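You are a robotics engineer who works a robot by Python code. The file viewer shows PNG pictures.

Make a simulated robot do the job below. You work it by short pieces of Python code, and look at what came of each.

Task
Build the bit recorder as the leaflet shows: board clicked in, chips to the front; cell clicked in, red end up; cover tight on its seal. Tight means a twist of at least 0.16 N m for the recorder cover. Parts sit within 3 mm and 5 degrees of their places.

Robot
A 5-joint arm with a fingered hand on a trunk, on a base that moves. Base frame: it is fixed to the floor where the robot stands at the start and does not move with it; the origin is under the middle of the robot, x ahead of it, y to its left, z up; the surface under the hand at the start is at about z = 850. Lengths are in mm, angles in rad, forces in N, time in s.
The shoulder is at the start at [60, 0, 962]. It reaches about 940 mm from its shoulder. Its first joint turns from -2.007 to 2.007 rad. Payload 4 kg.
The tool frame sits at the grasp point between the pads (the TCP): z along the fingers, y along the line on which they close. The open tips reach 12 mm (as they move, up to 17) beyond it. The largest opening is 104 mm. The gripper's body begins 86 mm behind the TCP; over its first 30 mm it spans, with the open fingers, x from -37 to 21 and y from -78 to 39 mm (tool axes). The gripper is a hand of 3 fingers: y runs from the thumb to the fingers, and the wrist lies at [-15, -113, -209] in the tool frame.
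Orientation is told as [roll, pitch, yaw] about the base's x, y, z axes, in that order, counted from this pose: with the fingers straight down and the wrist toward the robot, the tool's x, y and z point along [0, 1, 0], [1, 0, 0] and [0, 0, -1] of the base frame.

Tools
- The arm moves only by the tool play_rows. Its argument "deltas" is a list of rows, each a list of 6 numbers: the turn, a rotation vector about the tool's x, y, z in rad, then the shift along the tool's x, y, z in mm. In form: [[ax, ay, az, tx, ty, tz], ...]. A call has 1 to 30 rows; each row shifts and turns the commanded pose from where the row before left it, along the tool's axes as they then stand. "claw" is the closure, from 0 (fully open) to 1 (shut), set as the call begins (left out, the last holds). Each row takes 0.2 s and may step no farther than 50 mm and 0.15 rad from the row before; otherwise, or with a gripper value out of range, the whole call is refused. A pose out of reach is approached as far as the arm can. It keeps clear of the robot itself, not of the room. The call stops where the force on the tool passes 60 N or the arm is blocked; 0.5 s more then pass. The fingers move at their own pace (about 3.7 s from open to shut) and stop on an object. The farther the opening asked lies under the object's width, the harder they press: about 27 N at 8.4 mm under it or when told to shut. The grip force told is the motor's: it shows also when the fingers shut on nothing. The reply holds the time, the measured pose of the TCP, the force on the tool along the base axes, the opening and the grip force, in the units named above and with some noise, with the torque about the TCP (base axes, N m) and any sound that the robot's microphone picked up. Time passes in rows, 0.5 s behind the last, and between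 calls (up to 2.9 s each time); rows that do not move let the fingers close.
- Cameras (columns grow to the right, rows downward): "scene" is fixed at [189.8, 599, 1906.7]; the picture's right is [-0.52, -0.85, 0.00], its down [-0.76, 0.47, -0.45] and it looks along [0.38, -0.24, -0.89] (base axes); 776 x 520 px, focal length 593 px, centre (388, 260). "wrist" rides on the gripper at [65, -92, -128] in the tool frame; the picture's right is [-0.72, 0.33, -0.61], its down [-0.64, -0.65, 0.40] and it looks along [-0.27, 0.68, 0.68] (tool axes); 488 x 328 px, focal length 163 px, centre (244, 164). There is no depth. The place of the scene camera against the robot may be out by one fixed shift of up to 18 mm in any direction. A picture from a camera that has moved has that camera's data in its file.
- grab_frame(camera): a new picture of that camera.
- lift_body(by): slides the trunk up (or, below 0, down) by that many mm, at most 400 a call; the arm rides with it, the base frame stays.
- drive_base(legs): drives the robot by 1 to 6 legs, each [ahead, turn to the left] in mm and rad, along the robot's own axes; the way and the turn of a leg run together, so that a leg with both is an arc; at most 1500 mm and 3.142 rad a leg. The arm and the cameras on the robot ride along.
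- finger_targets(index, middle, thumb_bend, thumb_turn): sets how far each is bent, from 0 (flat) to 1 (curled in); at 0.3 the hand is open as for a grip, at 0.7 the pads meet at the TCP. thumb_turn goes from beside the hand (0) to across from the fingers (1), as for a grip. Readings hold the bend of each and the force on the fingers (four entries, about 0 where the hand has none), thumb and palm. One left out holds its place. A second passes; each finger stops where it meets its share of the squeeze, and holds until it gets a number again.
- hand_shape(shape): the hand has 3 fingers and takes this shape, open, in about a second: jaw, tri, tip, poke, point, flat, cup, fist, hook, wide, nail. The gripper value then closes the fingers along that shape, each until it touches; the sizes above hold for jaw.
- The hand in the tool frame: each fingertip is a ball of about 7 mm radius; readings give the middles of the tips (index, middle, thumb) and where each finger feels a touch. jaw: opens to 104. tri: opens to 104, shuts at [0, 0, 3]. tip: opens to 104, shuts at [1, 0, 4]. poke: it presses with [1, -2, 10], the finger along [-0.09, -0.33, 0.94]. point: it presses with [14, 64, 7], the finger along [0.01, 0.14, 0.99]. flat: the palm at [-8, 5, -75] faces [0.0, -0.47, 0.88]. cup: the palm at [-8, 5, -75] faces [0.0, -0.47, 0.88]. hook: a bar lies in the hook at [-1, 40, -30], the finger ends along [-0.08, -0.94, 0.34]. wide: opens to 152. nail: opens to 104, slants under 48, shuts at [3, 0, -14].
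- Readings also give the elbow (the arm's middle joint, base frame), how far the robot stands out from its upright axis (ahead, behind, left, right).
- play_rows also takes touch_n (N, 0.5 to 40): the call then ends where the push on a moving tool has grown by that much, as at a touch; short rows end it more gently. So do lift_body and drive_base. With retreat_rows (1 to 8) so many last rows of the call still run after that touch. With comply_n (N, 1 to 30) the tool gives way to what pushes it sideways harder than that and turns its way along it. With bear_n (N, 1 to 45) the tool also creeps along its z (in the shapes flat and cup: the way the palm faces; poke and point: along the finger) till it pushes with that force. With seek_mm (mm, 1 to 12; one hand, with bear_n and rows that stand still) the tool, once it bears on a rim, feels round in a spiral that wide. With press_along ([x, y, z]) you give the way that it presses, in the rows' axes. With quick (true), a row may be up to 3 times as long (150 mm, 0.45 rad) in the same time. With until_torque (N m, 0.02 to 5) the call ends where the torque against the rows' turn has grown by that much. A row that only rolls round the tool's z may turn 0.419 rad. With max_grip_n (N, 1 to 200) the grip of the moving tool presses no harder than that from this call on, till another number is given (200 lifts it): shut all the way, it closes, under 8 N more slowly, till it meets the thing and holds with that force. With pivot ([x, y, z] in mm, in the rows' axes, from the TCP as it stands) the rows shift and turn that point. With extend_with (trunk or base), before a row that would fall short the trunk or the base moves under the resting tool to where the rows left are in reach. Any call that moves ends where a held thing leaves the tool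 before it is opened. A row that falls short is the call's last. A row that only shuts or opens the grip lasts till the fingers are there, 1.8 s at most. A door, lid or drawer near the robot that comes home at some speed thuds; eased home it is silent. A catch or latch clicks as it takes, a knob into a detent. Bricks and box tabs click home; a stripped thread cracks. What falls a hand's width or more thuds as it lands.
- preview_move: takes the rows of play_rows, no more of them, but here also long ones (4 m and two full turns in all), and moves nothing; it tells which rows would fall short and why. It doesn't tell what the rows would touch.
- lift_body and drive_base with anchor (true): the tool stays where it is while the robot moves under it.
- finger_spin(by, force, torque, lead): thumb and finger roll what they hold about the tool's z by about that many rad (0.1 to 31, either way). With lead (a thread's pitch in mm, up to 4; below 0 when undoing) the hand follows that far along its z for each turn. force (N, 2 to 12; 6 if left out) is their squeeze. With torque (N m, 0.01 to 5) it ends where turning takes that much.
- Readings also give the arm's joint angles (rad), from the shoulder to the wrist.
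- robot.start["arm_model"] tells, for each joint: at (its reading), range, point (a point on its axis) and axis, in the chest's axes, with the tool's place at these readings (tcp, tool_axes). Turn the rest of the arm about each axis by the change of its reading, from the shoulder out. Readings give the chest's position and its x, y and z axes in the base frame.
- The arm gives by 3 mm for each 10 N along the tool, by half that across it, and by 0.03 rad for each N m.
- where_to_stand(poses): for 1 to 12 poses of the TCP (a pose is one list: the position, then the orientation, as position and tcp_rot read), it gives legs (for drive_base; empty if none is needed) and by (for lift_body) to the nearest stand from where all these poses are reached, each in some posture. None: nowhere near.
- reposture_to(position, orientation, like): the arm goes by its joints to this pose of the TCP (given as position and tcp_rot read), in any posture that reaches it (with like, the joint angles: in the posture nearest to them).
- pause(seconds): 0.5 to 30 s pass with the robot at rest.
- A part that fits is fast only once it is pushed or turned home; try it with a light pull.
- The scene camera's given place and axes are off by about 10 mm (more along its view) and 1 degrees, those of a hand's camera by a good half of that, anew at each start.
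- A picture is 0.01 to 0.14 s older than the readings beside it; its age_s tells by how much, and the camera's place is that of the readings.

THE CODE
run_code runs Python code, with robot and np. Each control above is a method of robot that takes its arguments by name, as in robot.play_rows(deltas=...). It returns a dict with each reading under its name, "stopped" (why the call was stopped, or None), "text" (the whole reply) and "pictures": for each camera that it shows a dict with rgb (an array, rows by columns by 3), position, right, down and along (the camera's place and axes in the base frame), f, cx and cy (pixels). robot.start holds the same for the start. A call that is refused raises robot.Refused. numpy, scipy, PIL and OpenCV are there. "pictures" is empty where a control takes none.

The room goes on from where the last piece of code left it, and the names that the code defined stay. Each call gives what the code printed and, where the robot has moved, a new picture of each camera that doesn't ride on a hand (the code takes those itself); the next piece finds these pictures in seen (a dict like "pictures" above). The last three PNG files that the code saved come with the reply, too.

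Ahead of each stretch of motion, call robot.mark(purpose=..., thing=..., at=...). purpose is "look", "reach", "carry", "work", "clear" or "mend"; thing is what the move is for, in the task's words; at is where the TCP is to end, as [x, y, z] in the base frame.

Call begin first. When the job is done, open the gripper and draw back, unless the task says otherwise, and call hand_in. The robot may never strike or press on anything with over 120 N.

Request:
begin()

```text
The code runs in /workdir/runs/start0.
time_s: 0.0
position: [683.9, 14.3, 1203.4]
tcp_rot: [0.0, 0.001, 0.001]
contact_force: [-0.1, -0.2, -0.2]
moment: [0.02, 0.0, 0.01]
gripper_width: 103.6
gripper_force: 0.0
shape: jaw
bend: [0.3, 0.3, 0.3, 0.97]
finger forces: [0.0, 0.1, 0.0, 0.0, 0.0, 0.1]
fingertips: [[6.1, 58.1, 2.6], [-10.3, 59.7, 4.9], [0.0, -58.1, 2.3]]
joint angles: [0.002, 0.506, 0.0, 0.667, 0.0, 1.323, -0.002]
elbow: [254.9, 0.7, 1239.5]
trunk travel left (down, up): [-475.0, 515.0]
robot x, y, heading: [-1.1, -2.8, 0.003]
stands out: [759.0, 286.0, 326.0, 326.0]
chest position: [0.3, 0.3, 961.9]
chest axes: [[1.0, 0.0, 0.0], [0.0, 1.0, -0.0001], [0.0, 0.0001, 1.0]]
at 0 s; pictures: scene
```

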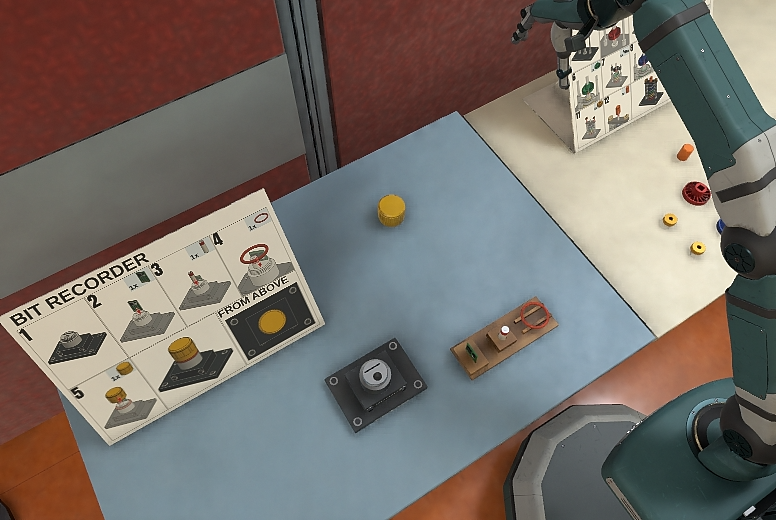

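```python
from PIL import Image
import numpy as np
print(robot.start.keys())
print(robot.start['arm_model'])
r=robot.grab_frame(camera='scene')
p=r['pictures']['scene']
print({k:v for k,v in p.items() if k!='rgb'})
S0=p
im=Image.fromarray(p['rgb'])
im.crop((0,170,340,460)).resize((1360,1160),Image.LANCZOS).save('a.png')
im.crop((310,270,580,450)).resize((1350,900),Image.LANCZOS).save('b.png')
r=robot.grab_frame(camera='wrist')
p=r['pictures']['wrist']
print({k:v for k,v in p.items() if k!='rgb'})
Image.fromarray(p['rgb']).resize((976,656),Image.LANCZOS).save('c.png')
```

```text
dict_keys(['stopped', 'text', 'time_s', 'position', 'tcp_rot', 'contact_force', 'moment', 'gripper_width', 'gripper_force', 'shape', 'bend', 'finger forces', 'fingertips', 'joint angles', 'elbow', 'trunk travel left (down, up)', 'robot x, y, heading', 'stands out', 'chest position', 'chest axes', 'pictures', 'arm_model'])
{'at': [0.0014, 0.50667, 0.0, 0.66619, 0.0, 1.32296, -0.00105], 'range': [[-1.95477, 1.95477], [-0.31416, 2.70526], [0.0, 0.0], [0.03491, 2.56563], [0.0, 0.0], [-2.00713, 2.00713], [-3.00197, 3.00197]], 'point': [[60.0, -0.1, -99.9], [60.0, -0.1, 0.1], [109.4, -0.2, 89.1], [257.3, -0.4, 278.7], [347.4, -0.5, 357.1], [569.7, -0.9, 450.6], [611.9, -0.9, 394.7]], 'axis': [[0.0, 0.0001, -1.0], [0.0015, 1.0, 0.0001], [0.0, 0.0, 0.0], [0.0015, 1.0, 0.0001], [0.0, 0.0, 0.0], [0.0015, 1.0, 0.0001], [0.6019, -0.0008, -0.7986]], 'slides': [False, False, False, False, False, False, False], 'tcp': [683.2, 14.1, 241.3], 'tool_axes': [[0.0006, 1.0, -0.0006], [1.0, -0.0006, 0.0001], [0.0001, -0.0006, -1.0]]}
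{'position': array([ 189.8,  599. , 1906.7]), 'right': array([-0.5243, -0.8515,  0.    ]), 'down': array([-0.7603,  0.4681, -0.4504]), 'along': array([ 0.3835, -0.2361, -0.8928]), 'f': 593.0, 'cx': 388.0, 'cy': 260.0, 'age_s': 0.042}
{'position': array([ 590.4,   78.5, 1330.6]), 'right': array([ 0.3265, -0.7185,  0.6142]), 'down': array([-0.6535, -0.641 , -0.4025]), 'along': array([ 0.6828, -0.27  , -0.6789]), 'f': 163.1, 'cx': 244.0, 'cy': 164.0, 'age_s': 0.031}
at 0 s; pictures: a.png, b.png, c.png
```

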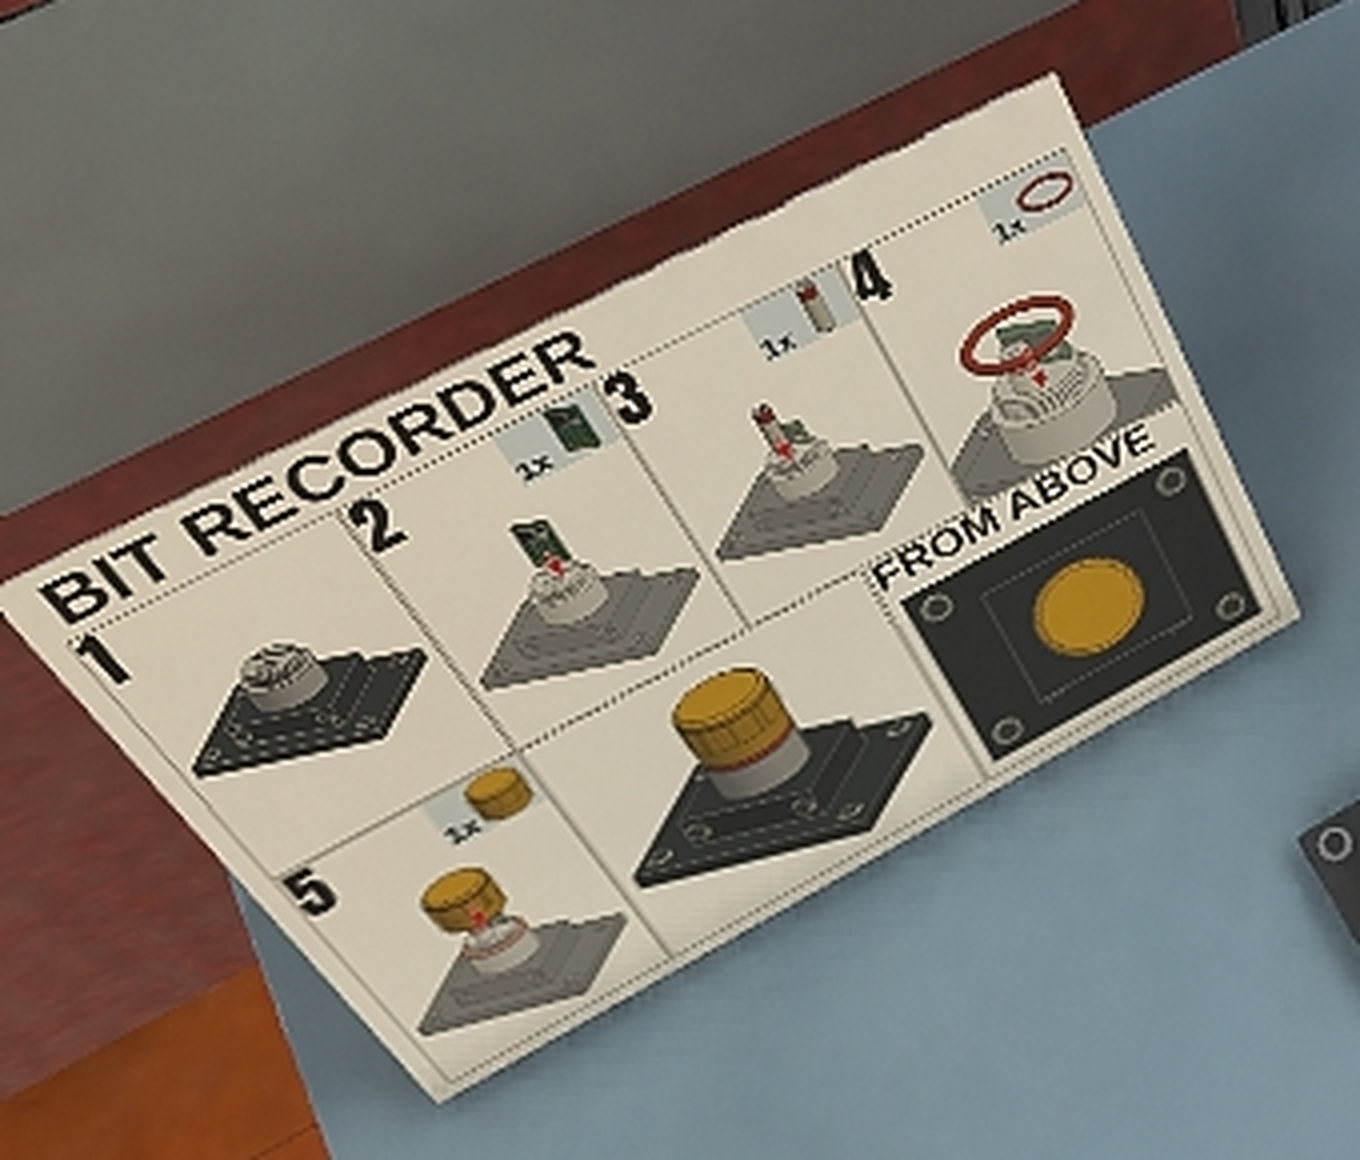

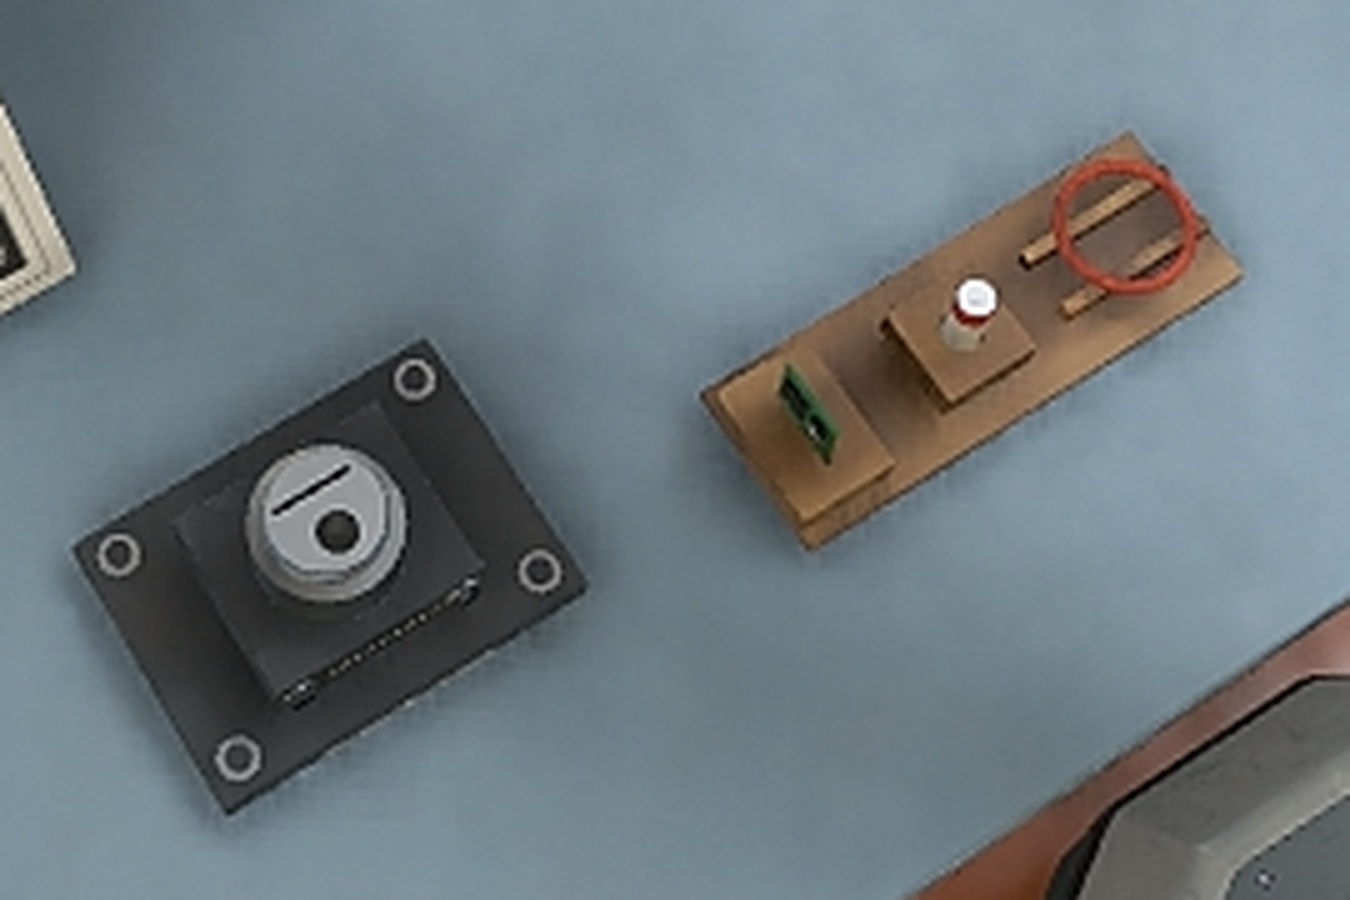

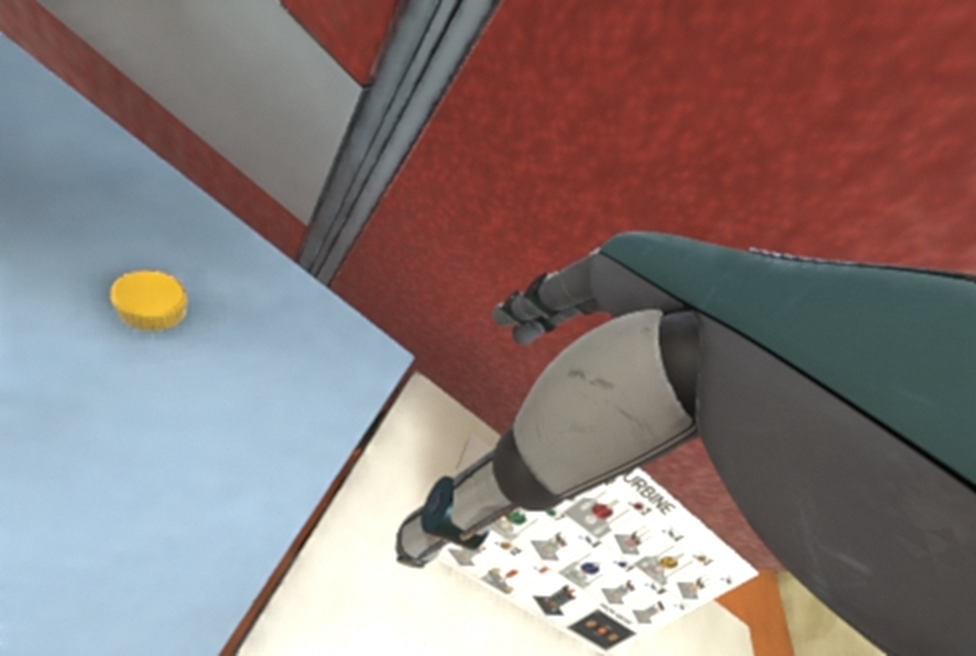

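```python
import cv2
def avg(cam,n=12):
    ims=[];
    for i in range(n):
        r=robot.grab_frame(camera=cam); p=r['pictures'][cam]; ims.append(p['rgb'].astype(float))
    p=dict(p); p['rgb']=np.mean(ims,0); p['reading']={k:v for k,v in r.items() if k not in('pictures',)}
    return p
def ray(p,u,v):
    d=np.array(p['along'])+(u-p['cx'])/p['f']*np.array(p['right'])+(v-p['cy'])/p['f']*np.array(p['down'])
    return np.array(p['position']),d/np.linalg.norm(d)
def onz(p,u,v,z):
    o,d=ray(p,u,v); return o+d*(z-o[2])/d[2]
def proj(p,X):
    d=np.array(X)-p['position']
    return np.stack([p['cx']+p['f']*(d@p['right'])/(d@p['along']),p['cy']+p['f']*(d@p['down'])/(d@p['along'])],-1)
def crop(p,box,s,name,grid=None,gamma=1.0):
    a=np.clip(p['rgb'],0,255); a=255*(a/255)**gamma
    im=Image.fromarray(a.astype(np.uint8)).crop(box)
    im=im.resize((im.width*s,im.height*s),Image.BICUBIC)
    if grid:
        from PIL import ImageDraw
        d=ImageDraw.Draw(im)
        for u in range(-(-box[0]//grid)*grid,box[2],grid):
            x=(u-box[0]+.5)*s; d.line([(x,0),(x,8)],fill=(255,255,0)); d.text((x+2,8),str(u),fill=(255,255,0))
        for v in range(-(-box[1]//grid)*grid,box[3],grid):
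            y=(v-box[1]+.5)*s; d.line([(0,y),(8,y)],fill=(255,255,0)); d.text((10,y-5),str(v),fill=(255,255,0))
    im.save(name); return im
S0=avg('scene',16)
print(S0['reading']['text'])
crop(S0,(440,285,570,390),10,'a.png',10)
crop(S0,(320,330,440,440),10,'b.png',10,0.7)
crop(S0,(100,230,300,350),7,'c.png')
for n,(u,v) in dict(pl1=(324,379),pl2=(395,337),pl3=(427.5,387.5),pl4=(355.5,433),t1=(450,349),t2=(536,296),t3=(558.5,324.5),t4=(472,380),cover=(391,216),tabc=(458,111),tabc2=(657,337),tab3=(390,519),tab4=(60,392),leaf1=(110,445),leaf2=(325,324)).items():
    print(n,onz(S0,u,v,850).round(1))
```

```text
taken
pl1 [498.8 545.  850. ]
pl2 [499.3 393.1 850. ]
pl3 [387.4 393.8 850. ]
pl4 [386.3 544.5 850. ]
t1 [425.9 318.6 850. ]
t2 [426.9 116.4 850. ]
t3 [358.2 116.5 850. ]
t4 [356.7 317.6 850. ]
cover [727.5 260.7 850. ]
tabc [884.6 -16.7 850. ]
tabc2 [241.9 -24.8 850. ]
tab3 [238.  565.5 850. ]
tab4 [726.4 959.8 850. ]
leaf1 [590.8 915.1 850. ]
leaf2 [590.7 492.2 850. ]
at 0 s; pictures: a.png, b.png, c.png
```

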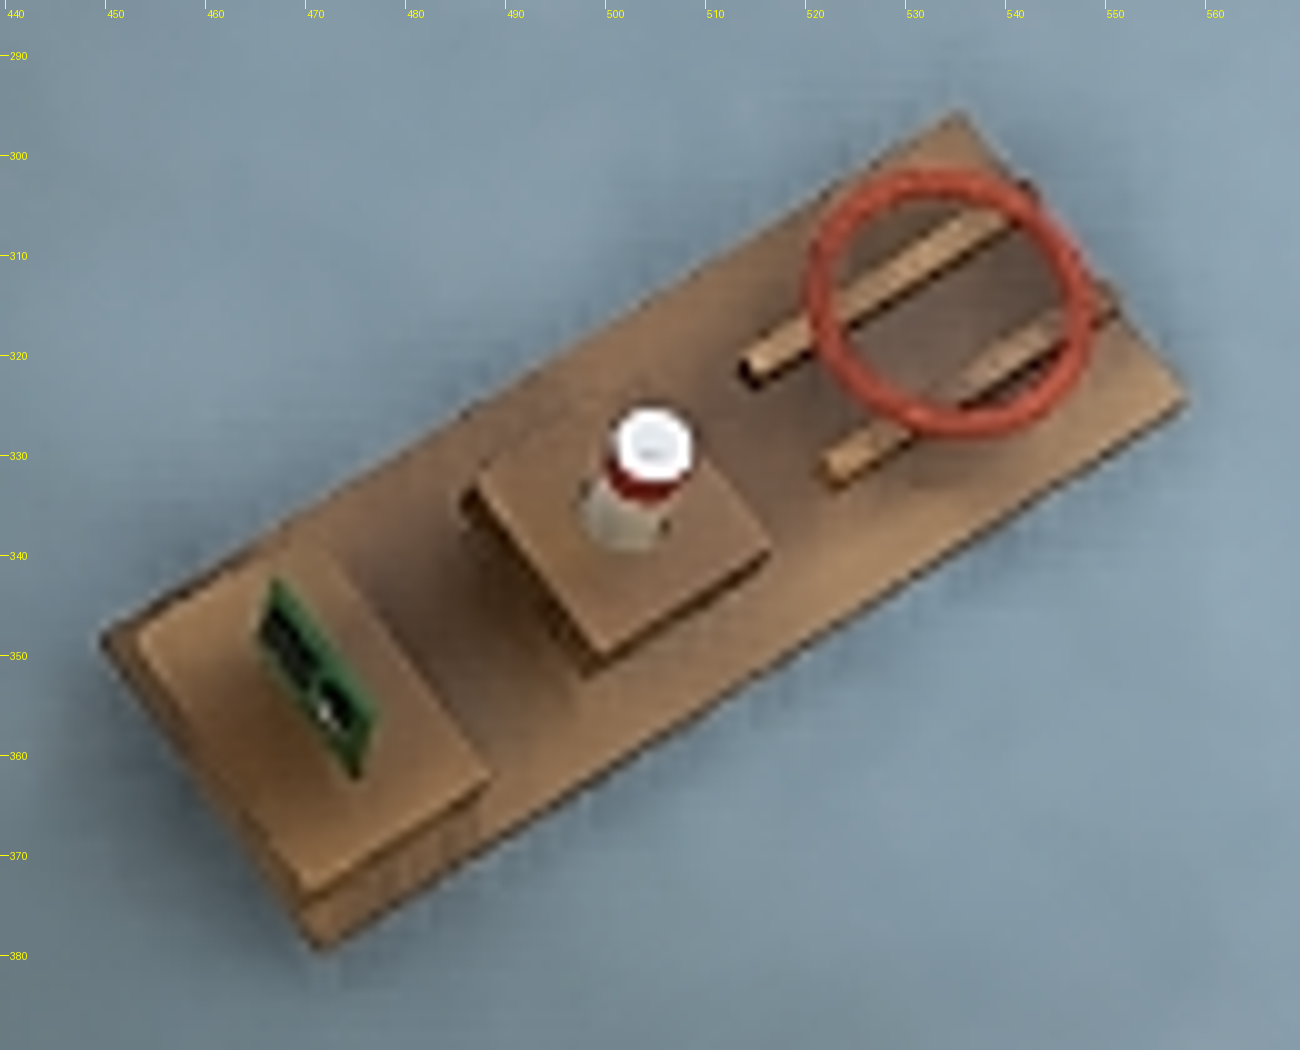

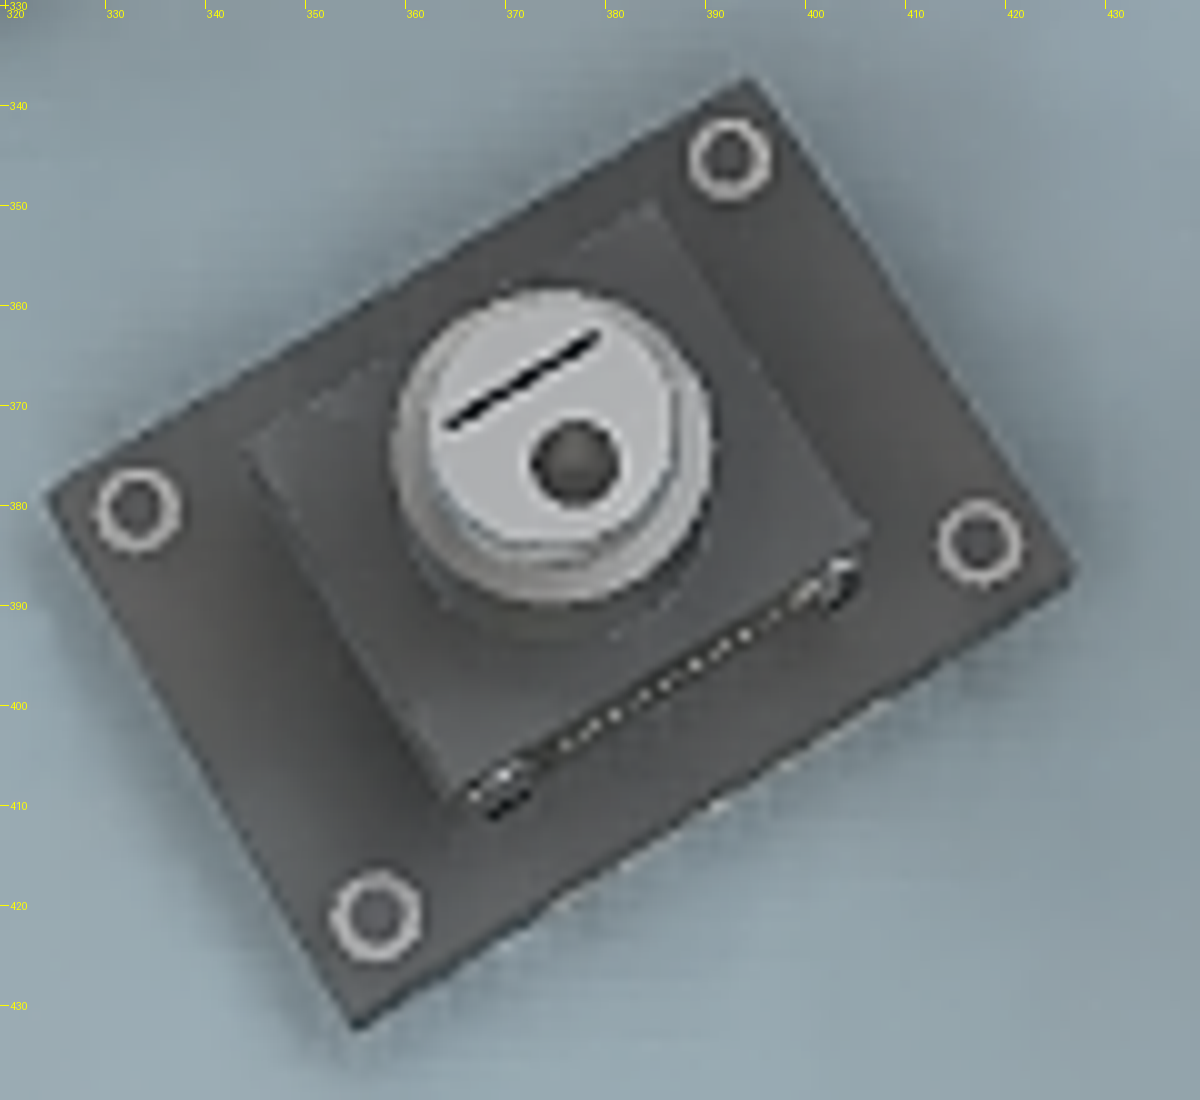

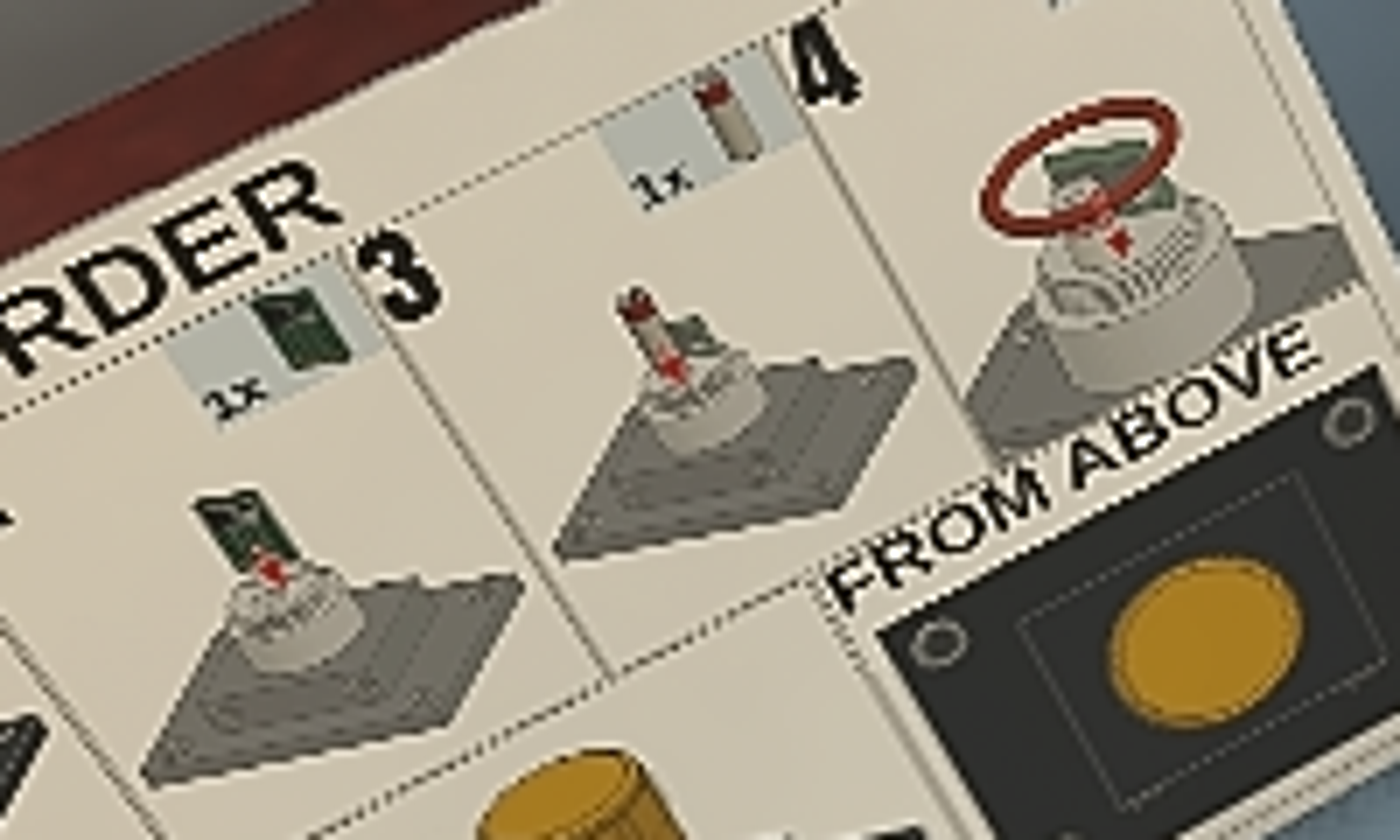

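```python
from scipy.spatial.transform import Rotation as Ro
from scipy.optimize import least_squares
np.set_printoptions(suppress=True,precision=3,linewidth=160)
R0=np.array([[0,1,0],[1,0,0],[0,0,-1.]]).T
def rot2R(r): return Ro.from_euler('xyz',r).as_matrix()@R0
def R2rot(R): return Ro.from_matrix(R@R0.T).as_euler('xyz')
AM=robot.start['arm_model']
def fk(q,chest=np.array([0,0,962.]),head=0.,pts=False):
    R=np.eye(3); t=np.zeros(3); P=[]
    for i in range(7):
        a=np.array(AM['axis'][i]); p=np.array(AM['point'][i])
        P.append(R@p+t)
        if not a.any(): continue
        Ri=Ro.from_rotvec(a/np.linalg.norm(a)*(q[i]-AM['at'][i])).as_matrix()
        t=t+R@(p-Ri@p); R=R@Ri
    H=Ro.from_euler('z',head).as_matrix()
    pos=H@(R@np.array(AM['tcp'])+t)+chest; Rt=H@R@np.array(AM['tool_axes']).T
    if pts: return pos,Rt,[H@p+chest for p in P]
    return pos,Rt
print(fk(robot.start['joint angles']))
for n,(u,v) in dict(b1=(570,405),b2=(530,432),b3=(505,490),b4=(640,410)).items():
    print(n,[onz(S0,u,v,z).round(0) for z in (50,150,300)])
for n,(u,v) in dict(t1=(603,470),t2=(640,420),t3=(690,385),t4=(730,378)).items():
    print(n,[onz(S0,u,v,z).round(0) for z in (600,700,800)])
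print(proj(S0,[60,0,962]),proj(S0,[60,0,862]),proj(S0,[255,0,1240]),proj(S0,[626,14,1201]),proj(S0,[742,20,1201]))
def Rgrip(yaw,beta):
    return Ro.from_euler('z',yaw).as_matrix()@Ro.from_euler('x',beta).as_matrix()@R0
for b in (0,20,30,40,49):
    r=robot.where_to_stand(poses=[[385,305,895]+list(R2rot(Rgrip(-np.pi/2,np.radians(b))))])
    print(b,r['text'])
    r=robot.where_to_stand(poses=[[450,469,940]+list(R2rot(Rgrip(0,np.radians(b))))])
    print(b,r['text'])
W0=avg('wrist',12)
print(W0['reading'])
crop(W0,(180,100,380,300),6,'a.png',10,0.7)
crop(S0,(480,0,776,520),2,'b.png',20,0.7)
```

```text
(array([ 682.997,   13.693, 1203.359]), array([[ 0.   ,  1.   , -0.   ],
       [ 1.   , -0.   , -0.001],
       [-0.001, -0.   , -1.   ]]))
b1 [array([ 258., -110.,   50.]), array([254., -72., 150.]), array([249., -15., 300.])]
b2 [array([258.,  47.,  50.]), array([254.,  77., 150.]), array([249., 121., 300.])]
b3 [array([164., 212.,  50.]), array([165., 233., 150.]), array([167., 264., 300.])]
b4 [array([ 131., -285.,   50.]), array([ 135., -238.,  150.]), array([ 139., -166.,  300.])]
t1 [array([ 96., 128., 600.]), array([103., 164., 700.]), array([110., 200., 800.])]
t2 [array([133.,  -9., 600.]), array([137.,  38., 700.]), array([141.,  84., 800.])]
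t3 [array([ 132., -156.,  600.]), array([136., -99., 700.]), array([141., -41., 800.])]
t4 [array([  96., -244.,  600.]), array([ 104., -180.,  700.]), array([ 111., -115.,  800.])]
[754.618 414.604] [722.665 427.203] [758.491 236.891] [558.796  77.663] [511.325  33.943]
0 legs: None
by: None
0 legs: [[0.0, -1.571], [-450.0, 0.0], [0.0, 1.571]]
by: 0.0
20 legs: None
by: None
20 legs: [[0.0, -1.25], [-237.2, 0.0], [0.0, 1.25]]
by: 0.0
30 legs: None
by: None
30 legs: [[0.0, -0.464], [-167.7, 0.0], [0.0, 0.464]]
by: 0.0
40 legs: None
by: None
40 legs: [[0.0, -1.571], [-75.0, 0.0], [0.0, 1.571]]
by: 0.0
49 legs: None
by: None
49 legs: [[0.0, 0.262]]
by: 0.0
{'stopped': None, 'text': 'taken', 'taken': ''}
at 0 s; pictures: scene, a.png, b.png
```

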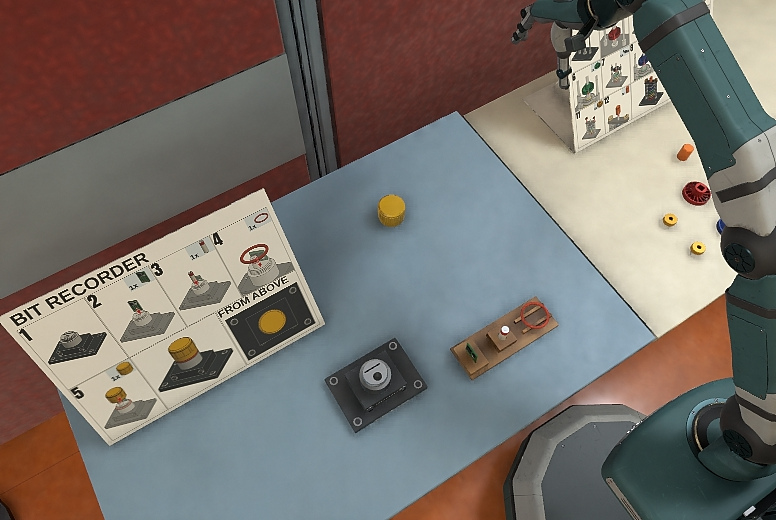

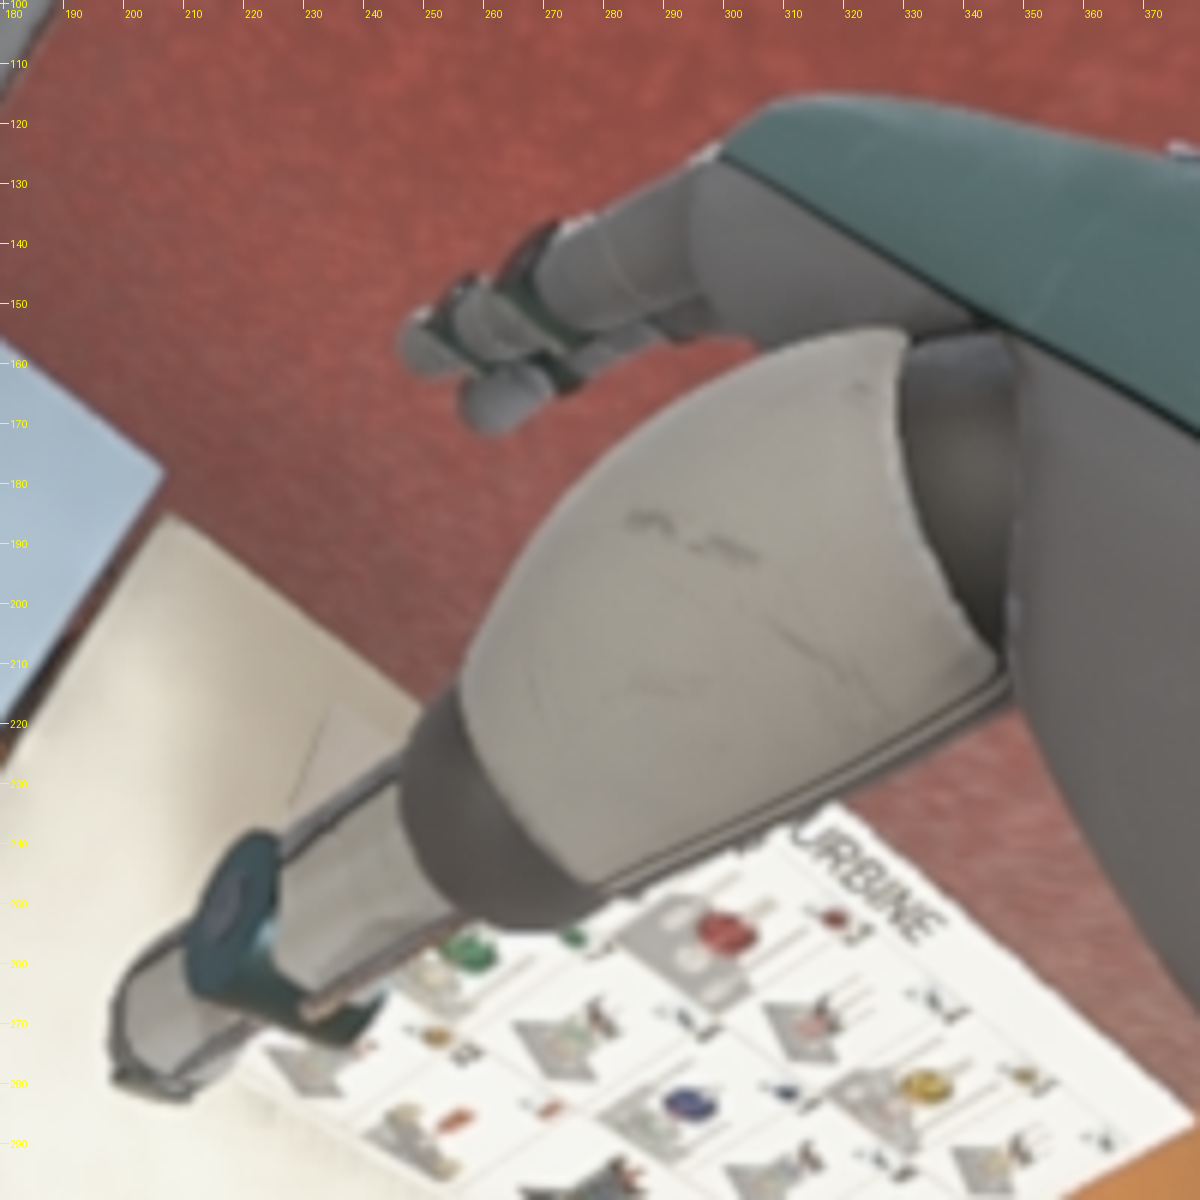

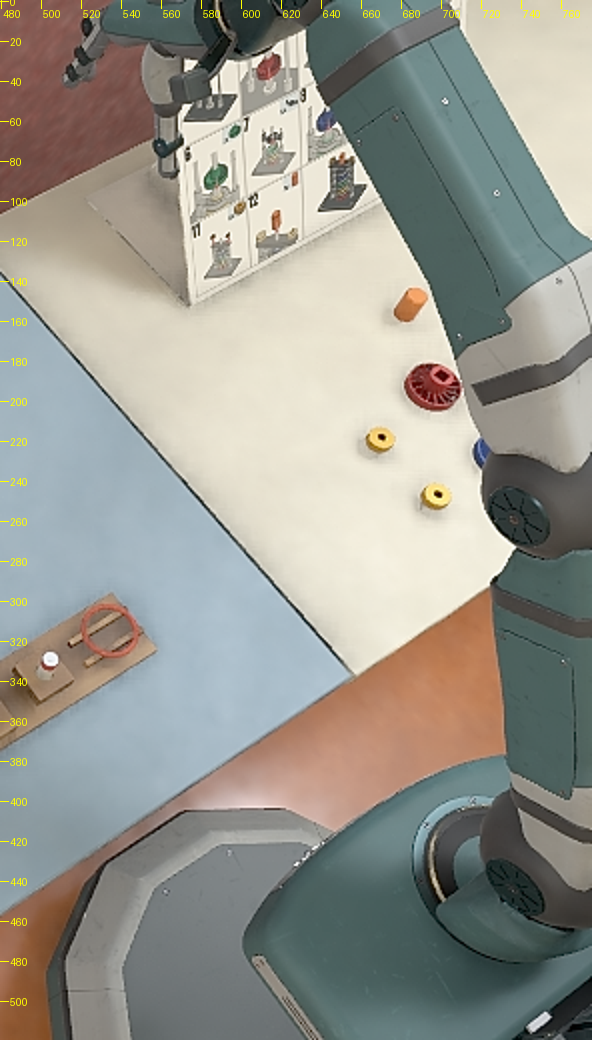

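```python
for x in (800,850,880,900,950,1000,1100):
    r=robot.where_to_stand(poses=[[x,14,1000,0,0,0]]); print(x,r['text'].replace('\n',' | '))
for y in (100,200,300,400,450,500,525,600,675,750):
    r=robot.where_to_stand(poses=[[500,14+y,1000,0,0,0],[800,14+y,1000,0,0,0]]); print(y,r['text'].replace('\n',' | '))
r=robot.preview_move(deltas=[[0,0,0,0,-100,50],[0,0,0,30,0,0],[0,0,0.05,0,0,0],[0,0,0,100,0,0]]); print(r)
```

```text
800 legs: [] | by: 200.0
850 legs: None | by: None
880 legs: None | by: None
900 legs: None | by: None
950 legs: None | by: None
1000 legs: None | by: None
1100 legs: None | by: None
100 legs: [[0.0, -1.571], [-75.0, 0.0], [0.0, 1.833]] | by: 200.0
200 legs: [[0.0, -1.571], [-225.0, 0.0], [0.0, 1.309]] | by: 200.0
300 legs: [[0.0, 1.326], [309.2, 0.0], [0.0, -1.326]] | by: 100.0
400 legs: [[0.0, 1.374], [382.4, 0.0], [0.0, -1.112]] | by: 100.0
450 legs: [[0.0, 1.405], [456.2, 0.0], [0.0, -1.405]] | by: 100.0
500 legs: [[0.0, 1.429], [530.3, 0.0], [0.0, -1.953]] | by: 100.0
525 legs: [[0.0, 1.429], [530.3, 0.0], [0.0, -1.429]] | by: 100.0
600 legs: [[0.0, 1.447], [604.7, 0.0], [0.0, -1.447]] | by: 100.0
675 legs: [[0.0, 1.461], [679.2, 0.0], [0.0, -1.461]] | by: 100.0
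750 legs: [[0.0, -1.571], [-750.0, 0.0], [0.0, 1.571]] | by: 200.0
{'stopped': None, 'text': "would fall short: row 2, 3, 4 (row 2: the arm can't take that pose from this posture; short by 12.0 mm and 0.017 rad; no clear posture reaches the last pose from here; it does with the tool turned by [0.349, -0.384, 0.0] rad about the base axes; with extend_with the robot looks for a place from which the rows are in reach)\nfingertips at the last pose, as now bent (base frame): [[647.0, 147.0, 1150.0], [647.0, 130.0, 1149.0], [529.0, 147.0, 1151.0]]", 'would fall short': "row 2, 3, 4 (row 2: the arm can't take that pose from this posture; short by 12.0 mm and 0.017 rad; no clear posture reaches the last pose from here; it does with the tool turned by [0.349, -0.384, 0.0] rad about the base axes; with extend_with the robot looks for a place from which the rows are in reach)", 'fingertips at the last pose, as now bent (base frame)': [[647.0, 147.0, 1150.0], [647.0, 130.0, 1149.0], [529.0, 147.0, 1151.0]], 'pictures': {}}
at 0 s; pictures: scene
```

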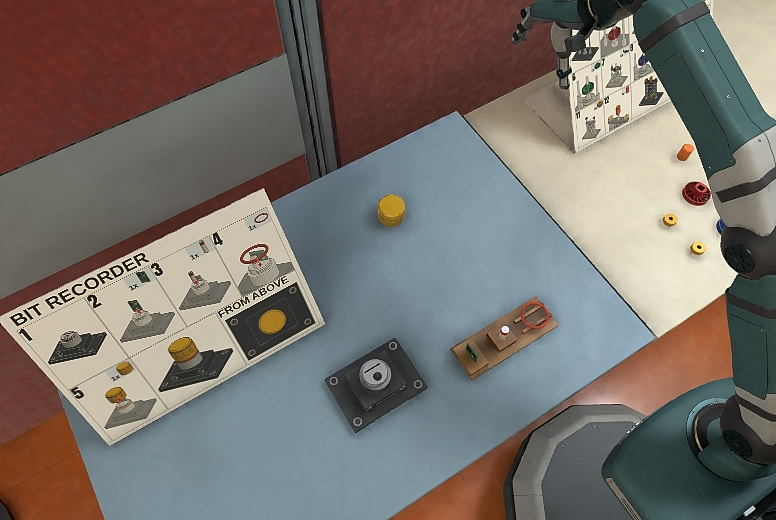

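```python
import time
def probe(x,y,h):
    poses=[]
    for az in (-0.6,0.5):
        q=[h-az,0.55,0,0.75,0,1.19,0]
        p,R=fk(q,np.array([x,y,962.]),h); poses.append(list(p)+list(R2rot(R)))
    r=robot.where_to_stand(poses=poses)
    if r['legs'] is None or isinstance(r['legs'],str): return None
    X=np.zeros(3)
    for a,t in r['legs']:
        X[0]+=a*np.cos(X[2]);X[1]+=a*np.sin(X[2]);X[2]+=t
    return [round(X[0]),round(X[1]),round(np.degrees(X[2])),r['by']]
t=time.time()
for x,y,h in [(75,0,0),(75,75,0),(75,150,0),(75,225,0),(75,450,0),(150,450,0),(75,750,0),(0,750,0),(0,825,0),(0,900,0),(0,0,-30),(0,0,-60),(0,0,-90),(-75,0,0),(-150,0,0),(-300,0,0),(-150,450,0),(-150,675,0),(0,450,-45),(75,450,-30),(75,450,-45)]:
    print((x,y,h),probe(x,y,np.radians(h)),round(time.time()-t,1))
```

```text
(75, 0, 0) None 0.6
(75, 75, 0) None 1.5
(75, 150, 0) None 2.4
(75, 225, 0) None 3.4
(75, 450, 0) [75, 450, 0, 300.0] 4.1
(150, 450, 0) [150, 450, 0, 300.0] 4.9
(75, 750, 0) None 5.7
(0, 750, 0) [0, 750, 0, 300.0] 6.4
(0, 825, 0) [0, 825, 0, 300.0] 7.4
(0, 900, 0) None 8.2
(0, 0, -30) [0, 0, -30, 300.0] 9.0
(0, 0, -60) [0, 0, -60, 300.0] 9.5
(0, 0, -90) [-75, -75, 15, 400.0] 10.0
(-75, 0, 0) [-75, 0, 0, 300.0] 10.4
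(-150, 0, 0) [-150, 0, 0, 300.0] 10.8
(-300, 0, 0) [-300, 0, 0, 300.0] 11.4
(-150, 450, 0) [-150, 450, 0, 300.0] 11.8
(-150, 675, 0) [-149, 675, 0, 300.0] 12.2
(0, 450, -45) [0, 375, 30, 300.0] 12.6
(75, 450, -30) [75, 375, 30, 300.0] 13.4
(75, 450, -45) [75, 375, 30, 300.0] 13.9
at 0 s; pictures: scene
```

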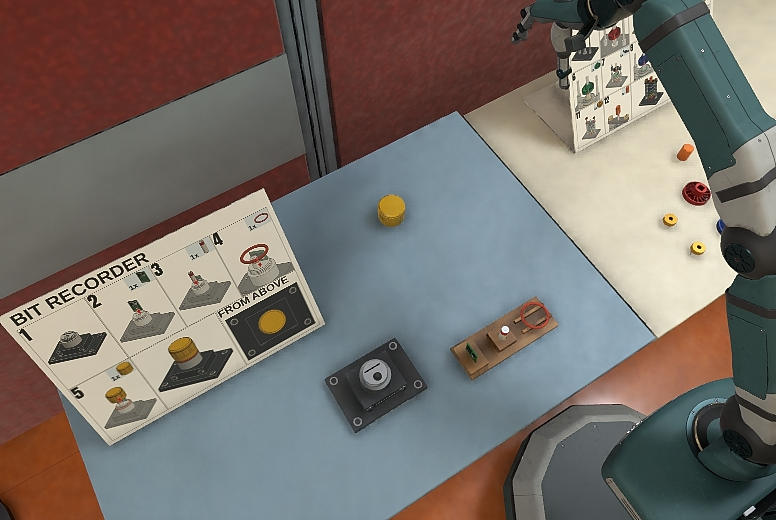

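```python
def ony(p,u,v,y):
    o,d=ray(p,u,v); return o+d*(y-o[1])/d[1]
print('our leaflet top',ony(S0,263,188,492),ony(S0,0,318,915))
b=onz(W0,304,326,850); print('turbine',b,ony(W0,379,286,b[1]),onz(S0,575,152,850))
print('table corner',onz(W0,207,178,850),onz(S0,458,111,850),'cover',onz(W0,74,147,885),onz(S0,391.5,206,885))
for x,y,h in [(0,-450,0),(0,-600,0),(-150,-450,0),(-75,825,0),(-150,825,0),(-75,900,0),(0,825,-30),(0,825,-60),(0,-825,0),(0,-900,0)]:
    print((x,y,h),probe(x,y,np.radians(h)))
IDX=[0,1,3,5,6]
def ik(p,R,chest,h,q0=None,w=200):
    q0=np.array(q0 if q0 is not None else robot.start['joint angles'])
    def f(x):
        q=np.zeros(7); q[IDX]=x; pp,RR=fk(q,chest,h)
        return np.r_[pp-p,w*Ro.from_matrix(RR@R.T).as_rotvec()]
    s=least_squares(f,q0[IDX]); q=np.zeros(7); q[IDX]=s.x
    return q,s.fun
p0,Rt0=fk(AM['at'],np.zeros(3))
WT=Rt0.T@(np.array(AM['point'][5])-p0); AT=Rt0.T@np.array(AM['axis'][6]); print(WT,AT)
def con(p,R,sh):
    w=p+R@WT; a=R@AT; d=w[:2]-sh[:2]; d/=np.linalg.norm(d)
    return d[0]*a[1]-d[1]*a[0]
from scipy.optimize import brentq
def solve_yaw(p,beta,sh,pre=np.eye(3)):
    p=np.array(p,float); az=np.arctan2(p[1]-sh[1],p[0]-sh[0])-np.arctan(1.327*np.sin(beta))
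    return brentq(lambda y:con(p,Rgrip(y,beta)@pre,sh),az-0.7,az+0.7)
def solve_beta(p,yaw,sh,pre=np.eye(3)):
    return brentq(lambda b:con(np.array(p,float),Rgrip(yaw,b)@pre,sh),-1.2,1.2)
for zc in (962,1062):
    for base,ps in [((-25,850,-0.8),[((385,305,895),-np.pi/2),((385,305,1000),-np.pi/2)]),((-10,210,-0.9),[((441,469,945),0),((441,469,1000),0),((385,225,900),None),((385,225,1000),None),((385,160,875),None),((727,260,875),None)])]:
        ch=np.array([base[0],base[1],zc]); sh=ch+60*np.array([np.cos(base[2]),np.sin(base[2]),0])
        for p,yaw in ps:
            if yaw is None: beta=0; yaw=solve_yaw(p,0,sh)
            else: beta=solve_beta(p,yaw,sh)
            q,e=ik(np.array(p),Rgrip(yaw,beta),ch,base[2],[base[2]-np.arctan2(p[1]-sh[1],p[0]-sh[0]),0.3,0,1.5,0,0.6,0])
            print(zc,p,np.degrees([yaw,beta]),q[IDX],np.abs(e).max().round(2))
```

```text
our leaflet top [ 742.82   492.    1116.202] [ 751.63   915.    1099.642]
turbine [ 677.091 -581.467  850.   ] [ 818.325 -581.467 1099.058] [ 654.61  -169.793  850.   ]
table corner [901.848 -12.813 850.   ] [884.633 -16.659 850.   ] cover [733.662 268.901 885.   ] [729.135 258.645 885.   ]
(0, -450, 0) [0, -450, 0, 300.0]
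(0, -600, 0) [0, -600, 0, 300.0]
(-150, -450, 0) [-150, -450, 0, 300.0]
(-75, 825, 0) [-75, 825, 0, 300.0]
(-150, 825, 0) [-150, 825, 0, 300.0]
(-75, 900, 0) [-76, 900, 0, 300.0]
(0, 825, -30) [0, 750, 30, 300.0]
(0, 825, -60) [0, 825, -60, 300.0]
(0, -825, 0) [0, -825, 0, 300.0]
(0, -900, 0) [0, -900, 0, 300.0]
[ -15.194 -113.47  -209.302] [0.    0.602 0.799]
962 (385, 305, 895) [-90.     29.318] [0.194 0.388 1.857 0.096 0.751] 0.02
962 (385, 305, 1000) [-90.     29.318] [0.194 0.258 1.718 0.365 0.751] 0.02
962 (441, 469, 945) [ 0.    28.788] [-1.469  0.032  2.17   0.144  0.74 ] 0.01
962 (441, 469, 1000) [ 0.    28.788] [-1.469 -0.042  2.081  0.307  0.74 ] 0.01
962 (385, 225, 900) [7.432 0.   ] [-1.03  -0.263  2.502  0.258  0.   ] 0.02
962 (385, 225, 1000) [7.432 0.   ] [-1.03  -0.401  2.303  0.594  0.   ] 0.02
962 (385, 160, 875) [-2.918  0.   ] [-0.849 -0.224  2.554  0.166  0.   ] 0.02
962 (727, 260, 875) [6.657 0.   ] [-1.016  0.724  1.257  0.515  0.   ] 0.01
1062 (385, 305, 895) [-90.     29.318] [ 0.194  0.575  1.905 -0.138  0.751] 0.01
1062 (385, 305, 1000) [-90.     29.318] [0.194 0.38  1.852 0.109 0.751] 0.02
1062 (441, 469, 945) [ 0.    28.788] [-1.469  0.234  2.269 -0.157  0.74 ] 0.01
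1062 (441, 469, 1000) [ 0.    28.788] [-1.469  0.112  2.225  0.009  0.74 ] 0.01
1062 (385, 225, 900) [7.432 0.   ] [-1.03   0.019  2.613 -0.136  0.   ] 0.02
1062 (385, 225, 1000) [7.432 0.   ] [-1.03  -0.263  2.502  0.258  0.   ] 0.02
1062 (385, 160, 875) [-2.918  0.   ] [-0.849  0.1    2.64  -0.244  0.   ] 0.02
1062 (727, 260, 875) [6.657 0.   ] [-1.016  0.855  1.325  0.316  0.   ] 0.01
at 0 s; pictures: scene
```

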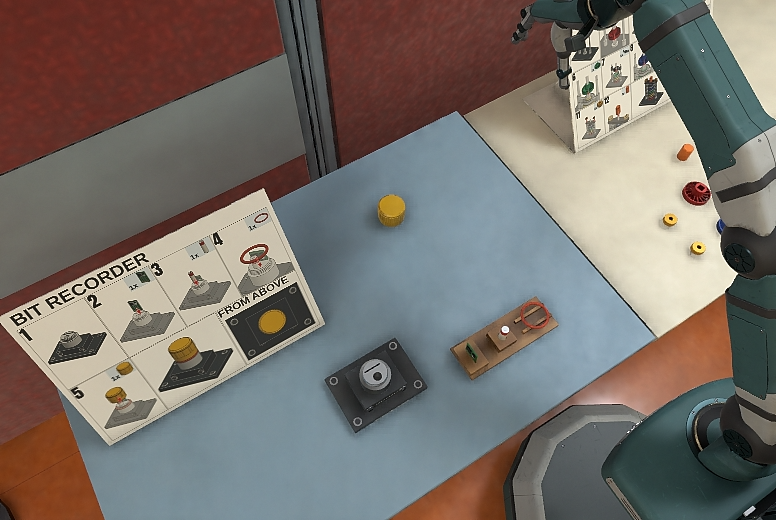

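```python
W0['reading']={k:v for k,v in robot.start.items() if k!='pictures'}; S0['reading']=W0['reading']
LOG=[]
def show(r,keys=('stopped','position','tcp_rot','contact_force','moment','gripper_width','gripper_force','finger forces','fingertips','robot x, y, heading')):
    global last
    last=r; LOG.append({k:v for k,v in r.items() if k!='pictures'})
    print(r['text'])
robot.mark(purpose='reach',thing='board',at=[490,430,1203])
r=robot.drive_base(legs=[[-94,-np.pi/2]]); show(r)
c=np.array(r['chest position']); h=np.arctan2(r['chest axes'][0][1],r['chest axes'][0][0])
print(c,h)
if r['stopped'] is None:
    d=np.array([-60,900])-c[:2]; hd=np.arctan2(-d[1],-d[0]); t=2*(hd-h)
    print(t)
    if abs(t)<0.2:
        r=robot.drive_base(legs=[[-np.linalg.norm(d),t],[45,-0.7-(h+t)]]); show(r)
```

```text
time_s: 4.2
position: [-39.3, -622.7, 1203.0]
tcp_rot: [0.002, 0.0, -1.561]
contact_force: [0.7, -0.1, 0.3]
moment: [0.01, 0.03, 0.01]
gripper_width: 103.6
gripper_force: 0.1
shape: jaw
bend: [0.3, 0.3, 0.3, 0.97]
finger forces: [0.0, 0.1, 0.0, 0.0, 0.0, 0.1]
fingertips: [[6.1, 58.1, 2.6], [-10.3, 59.7, 4.9], [0.0, -58.1, 2.3]]
joint angles: [0.0, 0.504, 0.0, 0.668, 0.0, 1.321, 0.0]
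elbow: [-59.9, -196.6, 1238.3]
trunk travel left (down, up): [-475.0, 515.0]
robot x, y, heading: [-60.9, 57.2, -1.559]
stands out: [760.0, 286.0, 326.0, 326.0]
chest position: [-59.7, 57.7, 961.0]
chest axes: [[0.0105, -0.9999, -0.0004], [0.9999, 0.0105, -0.0002], [0.0002, -0.0004, 1.0]]
[-59.7  57.7 961. ] -1.5602956626551354
-0.020288993037175462
time_s: 10.9
position: [489.6, 432.5, 1203.1]
tcp_rot: [0.0, -0.001, -0.701]
contact_force: [-0.4, -0.3, -1.0]
moment: [-0.02, 0.0, 0.04]
gripper_width: 103.5
gripper_force: 0.0
shape: jaw
bend: [0.3, 0.3, 0.3, 0.97]
finger forces: [0.0, 0.0, 0.1, 0.0, 0.1, 0.0]
fingertips: [[6.1, 58.1, 2.6], [-10.3, 59.7, 4.9], [0.0, -58.1, 2.3]]
joint angles: [0.0, 0.506, 0.0, 0.665, 0.0, 1.325, 0.0]
elbow: [155.1, 696.8, 1240.8]
trunk travel left (down, up): [-475.0, 515.0]
robot x, y, heading: [-41.5, 861.4, -0.704]
stands out: [759.0, 286.0, 326.0, 326.0]
chest position: [-42.2, 861.8, 961.1]
chest axes: [[0.7643, -0.6448, -0.0002], [0.6448, 0.7643, 0.0], [0.0002, -0.0001, 1.0]]
at 11 s; pictures: scene
```

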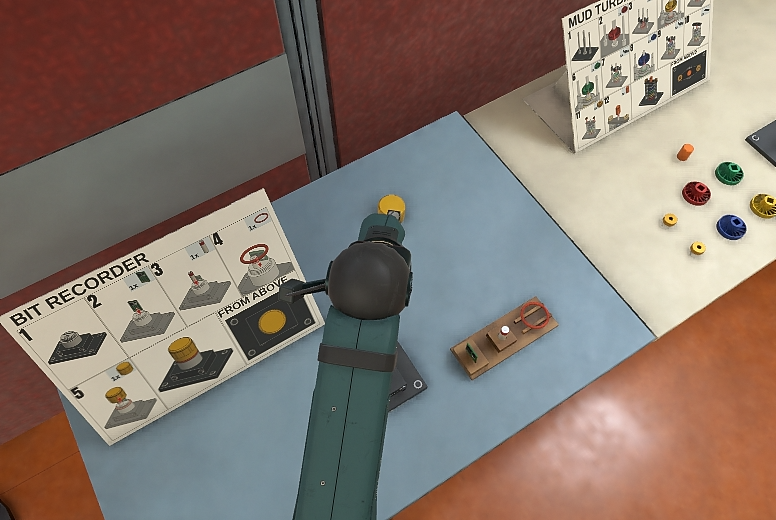

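```python
WS=[W0]; SS=[S0]
def snap(n=10):
    w=avg('wrist',n); s=avg('scene',n); w['reading']=s['reading']=LOG[-1]; WS.append(w); SS.append(s); print('snap',len(WS)-1); return w,s
w,s=snap()
crop(w,(0,0,488,328),3,'a.png',20)
print({k:v for k,v in w.items() if k not in('rgb','reading')})
for i in range(3):
    p=robot.grab_frame(camera='wrist')['pictures']['wrist']; print(p['position'],p['along'])
r=robot.preview_move(deltas=[[0,0,1.0,100,0,0]]); print(r['fingertips at the last pose, as now bent (base frame)'])
P=np.array(last['position']);R=rot2R(last['tcp_rot']);R2=R@Ro.from_rotvec([0,0,1.]).as_matrix()
print(P+R@[100,0,0]+R2@last['fingertips'][2],P+R2@[100,0,0]+R2@last['fingertips'][2])
print(R.T@(w['position']-P),R.T@w['right'],R.T@w['down'],R.T@w['along'])
```

```text
snap 1
{'position': array([ 460.4,  543.1, 1330.3]), 'right': array([-0.215, -0.761,  0.613]), 'down': array([-0.912, -0.069, -0.405]), 'along': array([ 0.35 , -0.645, -0.679]), 'f': 163.1, 'cx': 244.0, 'cy': 164.0, 'age_s': 0.045}
[ 460.4  543.1 1330.3] [ 0.35  -0.645 -0.679]
[ 460.4  543.1 1330.3] [ 0.35  -0.645 -0.679]
[ 460.4  543.1 1330.3] [ 0.35  -0.645 -0.679]
[[553.0, 451.0, 1200.0], [536.0, 453.0, 1199.0], [562.0, 568.0, 1201.0]]
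[ 561.643  566.526 1200.769] [ 596.299  477.123 1200.853]
[  65.687  -93.522 -127.294] [-0.72   0.327 -0.612] [-0.641 -0.653  0.404] [-0.267  0.683  0.68 ]
at 11 s; pictures: scene, a.png
```

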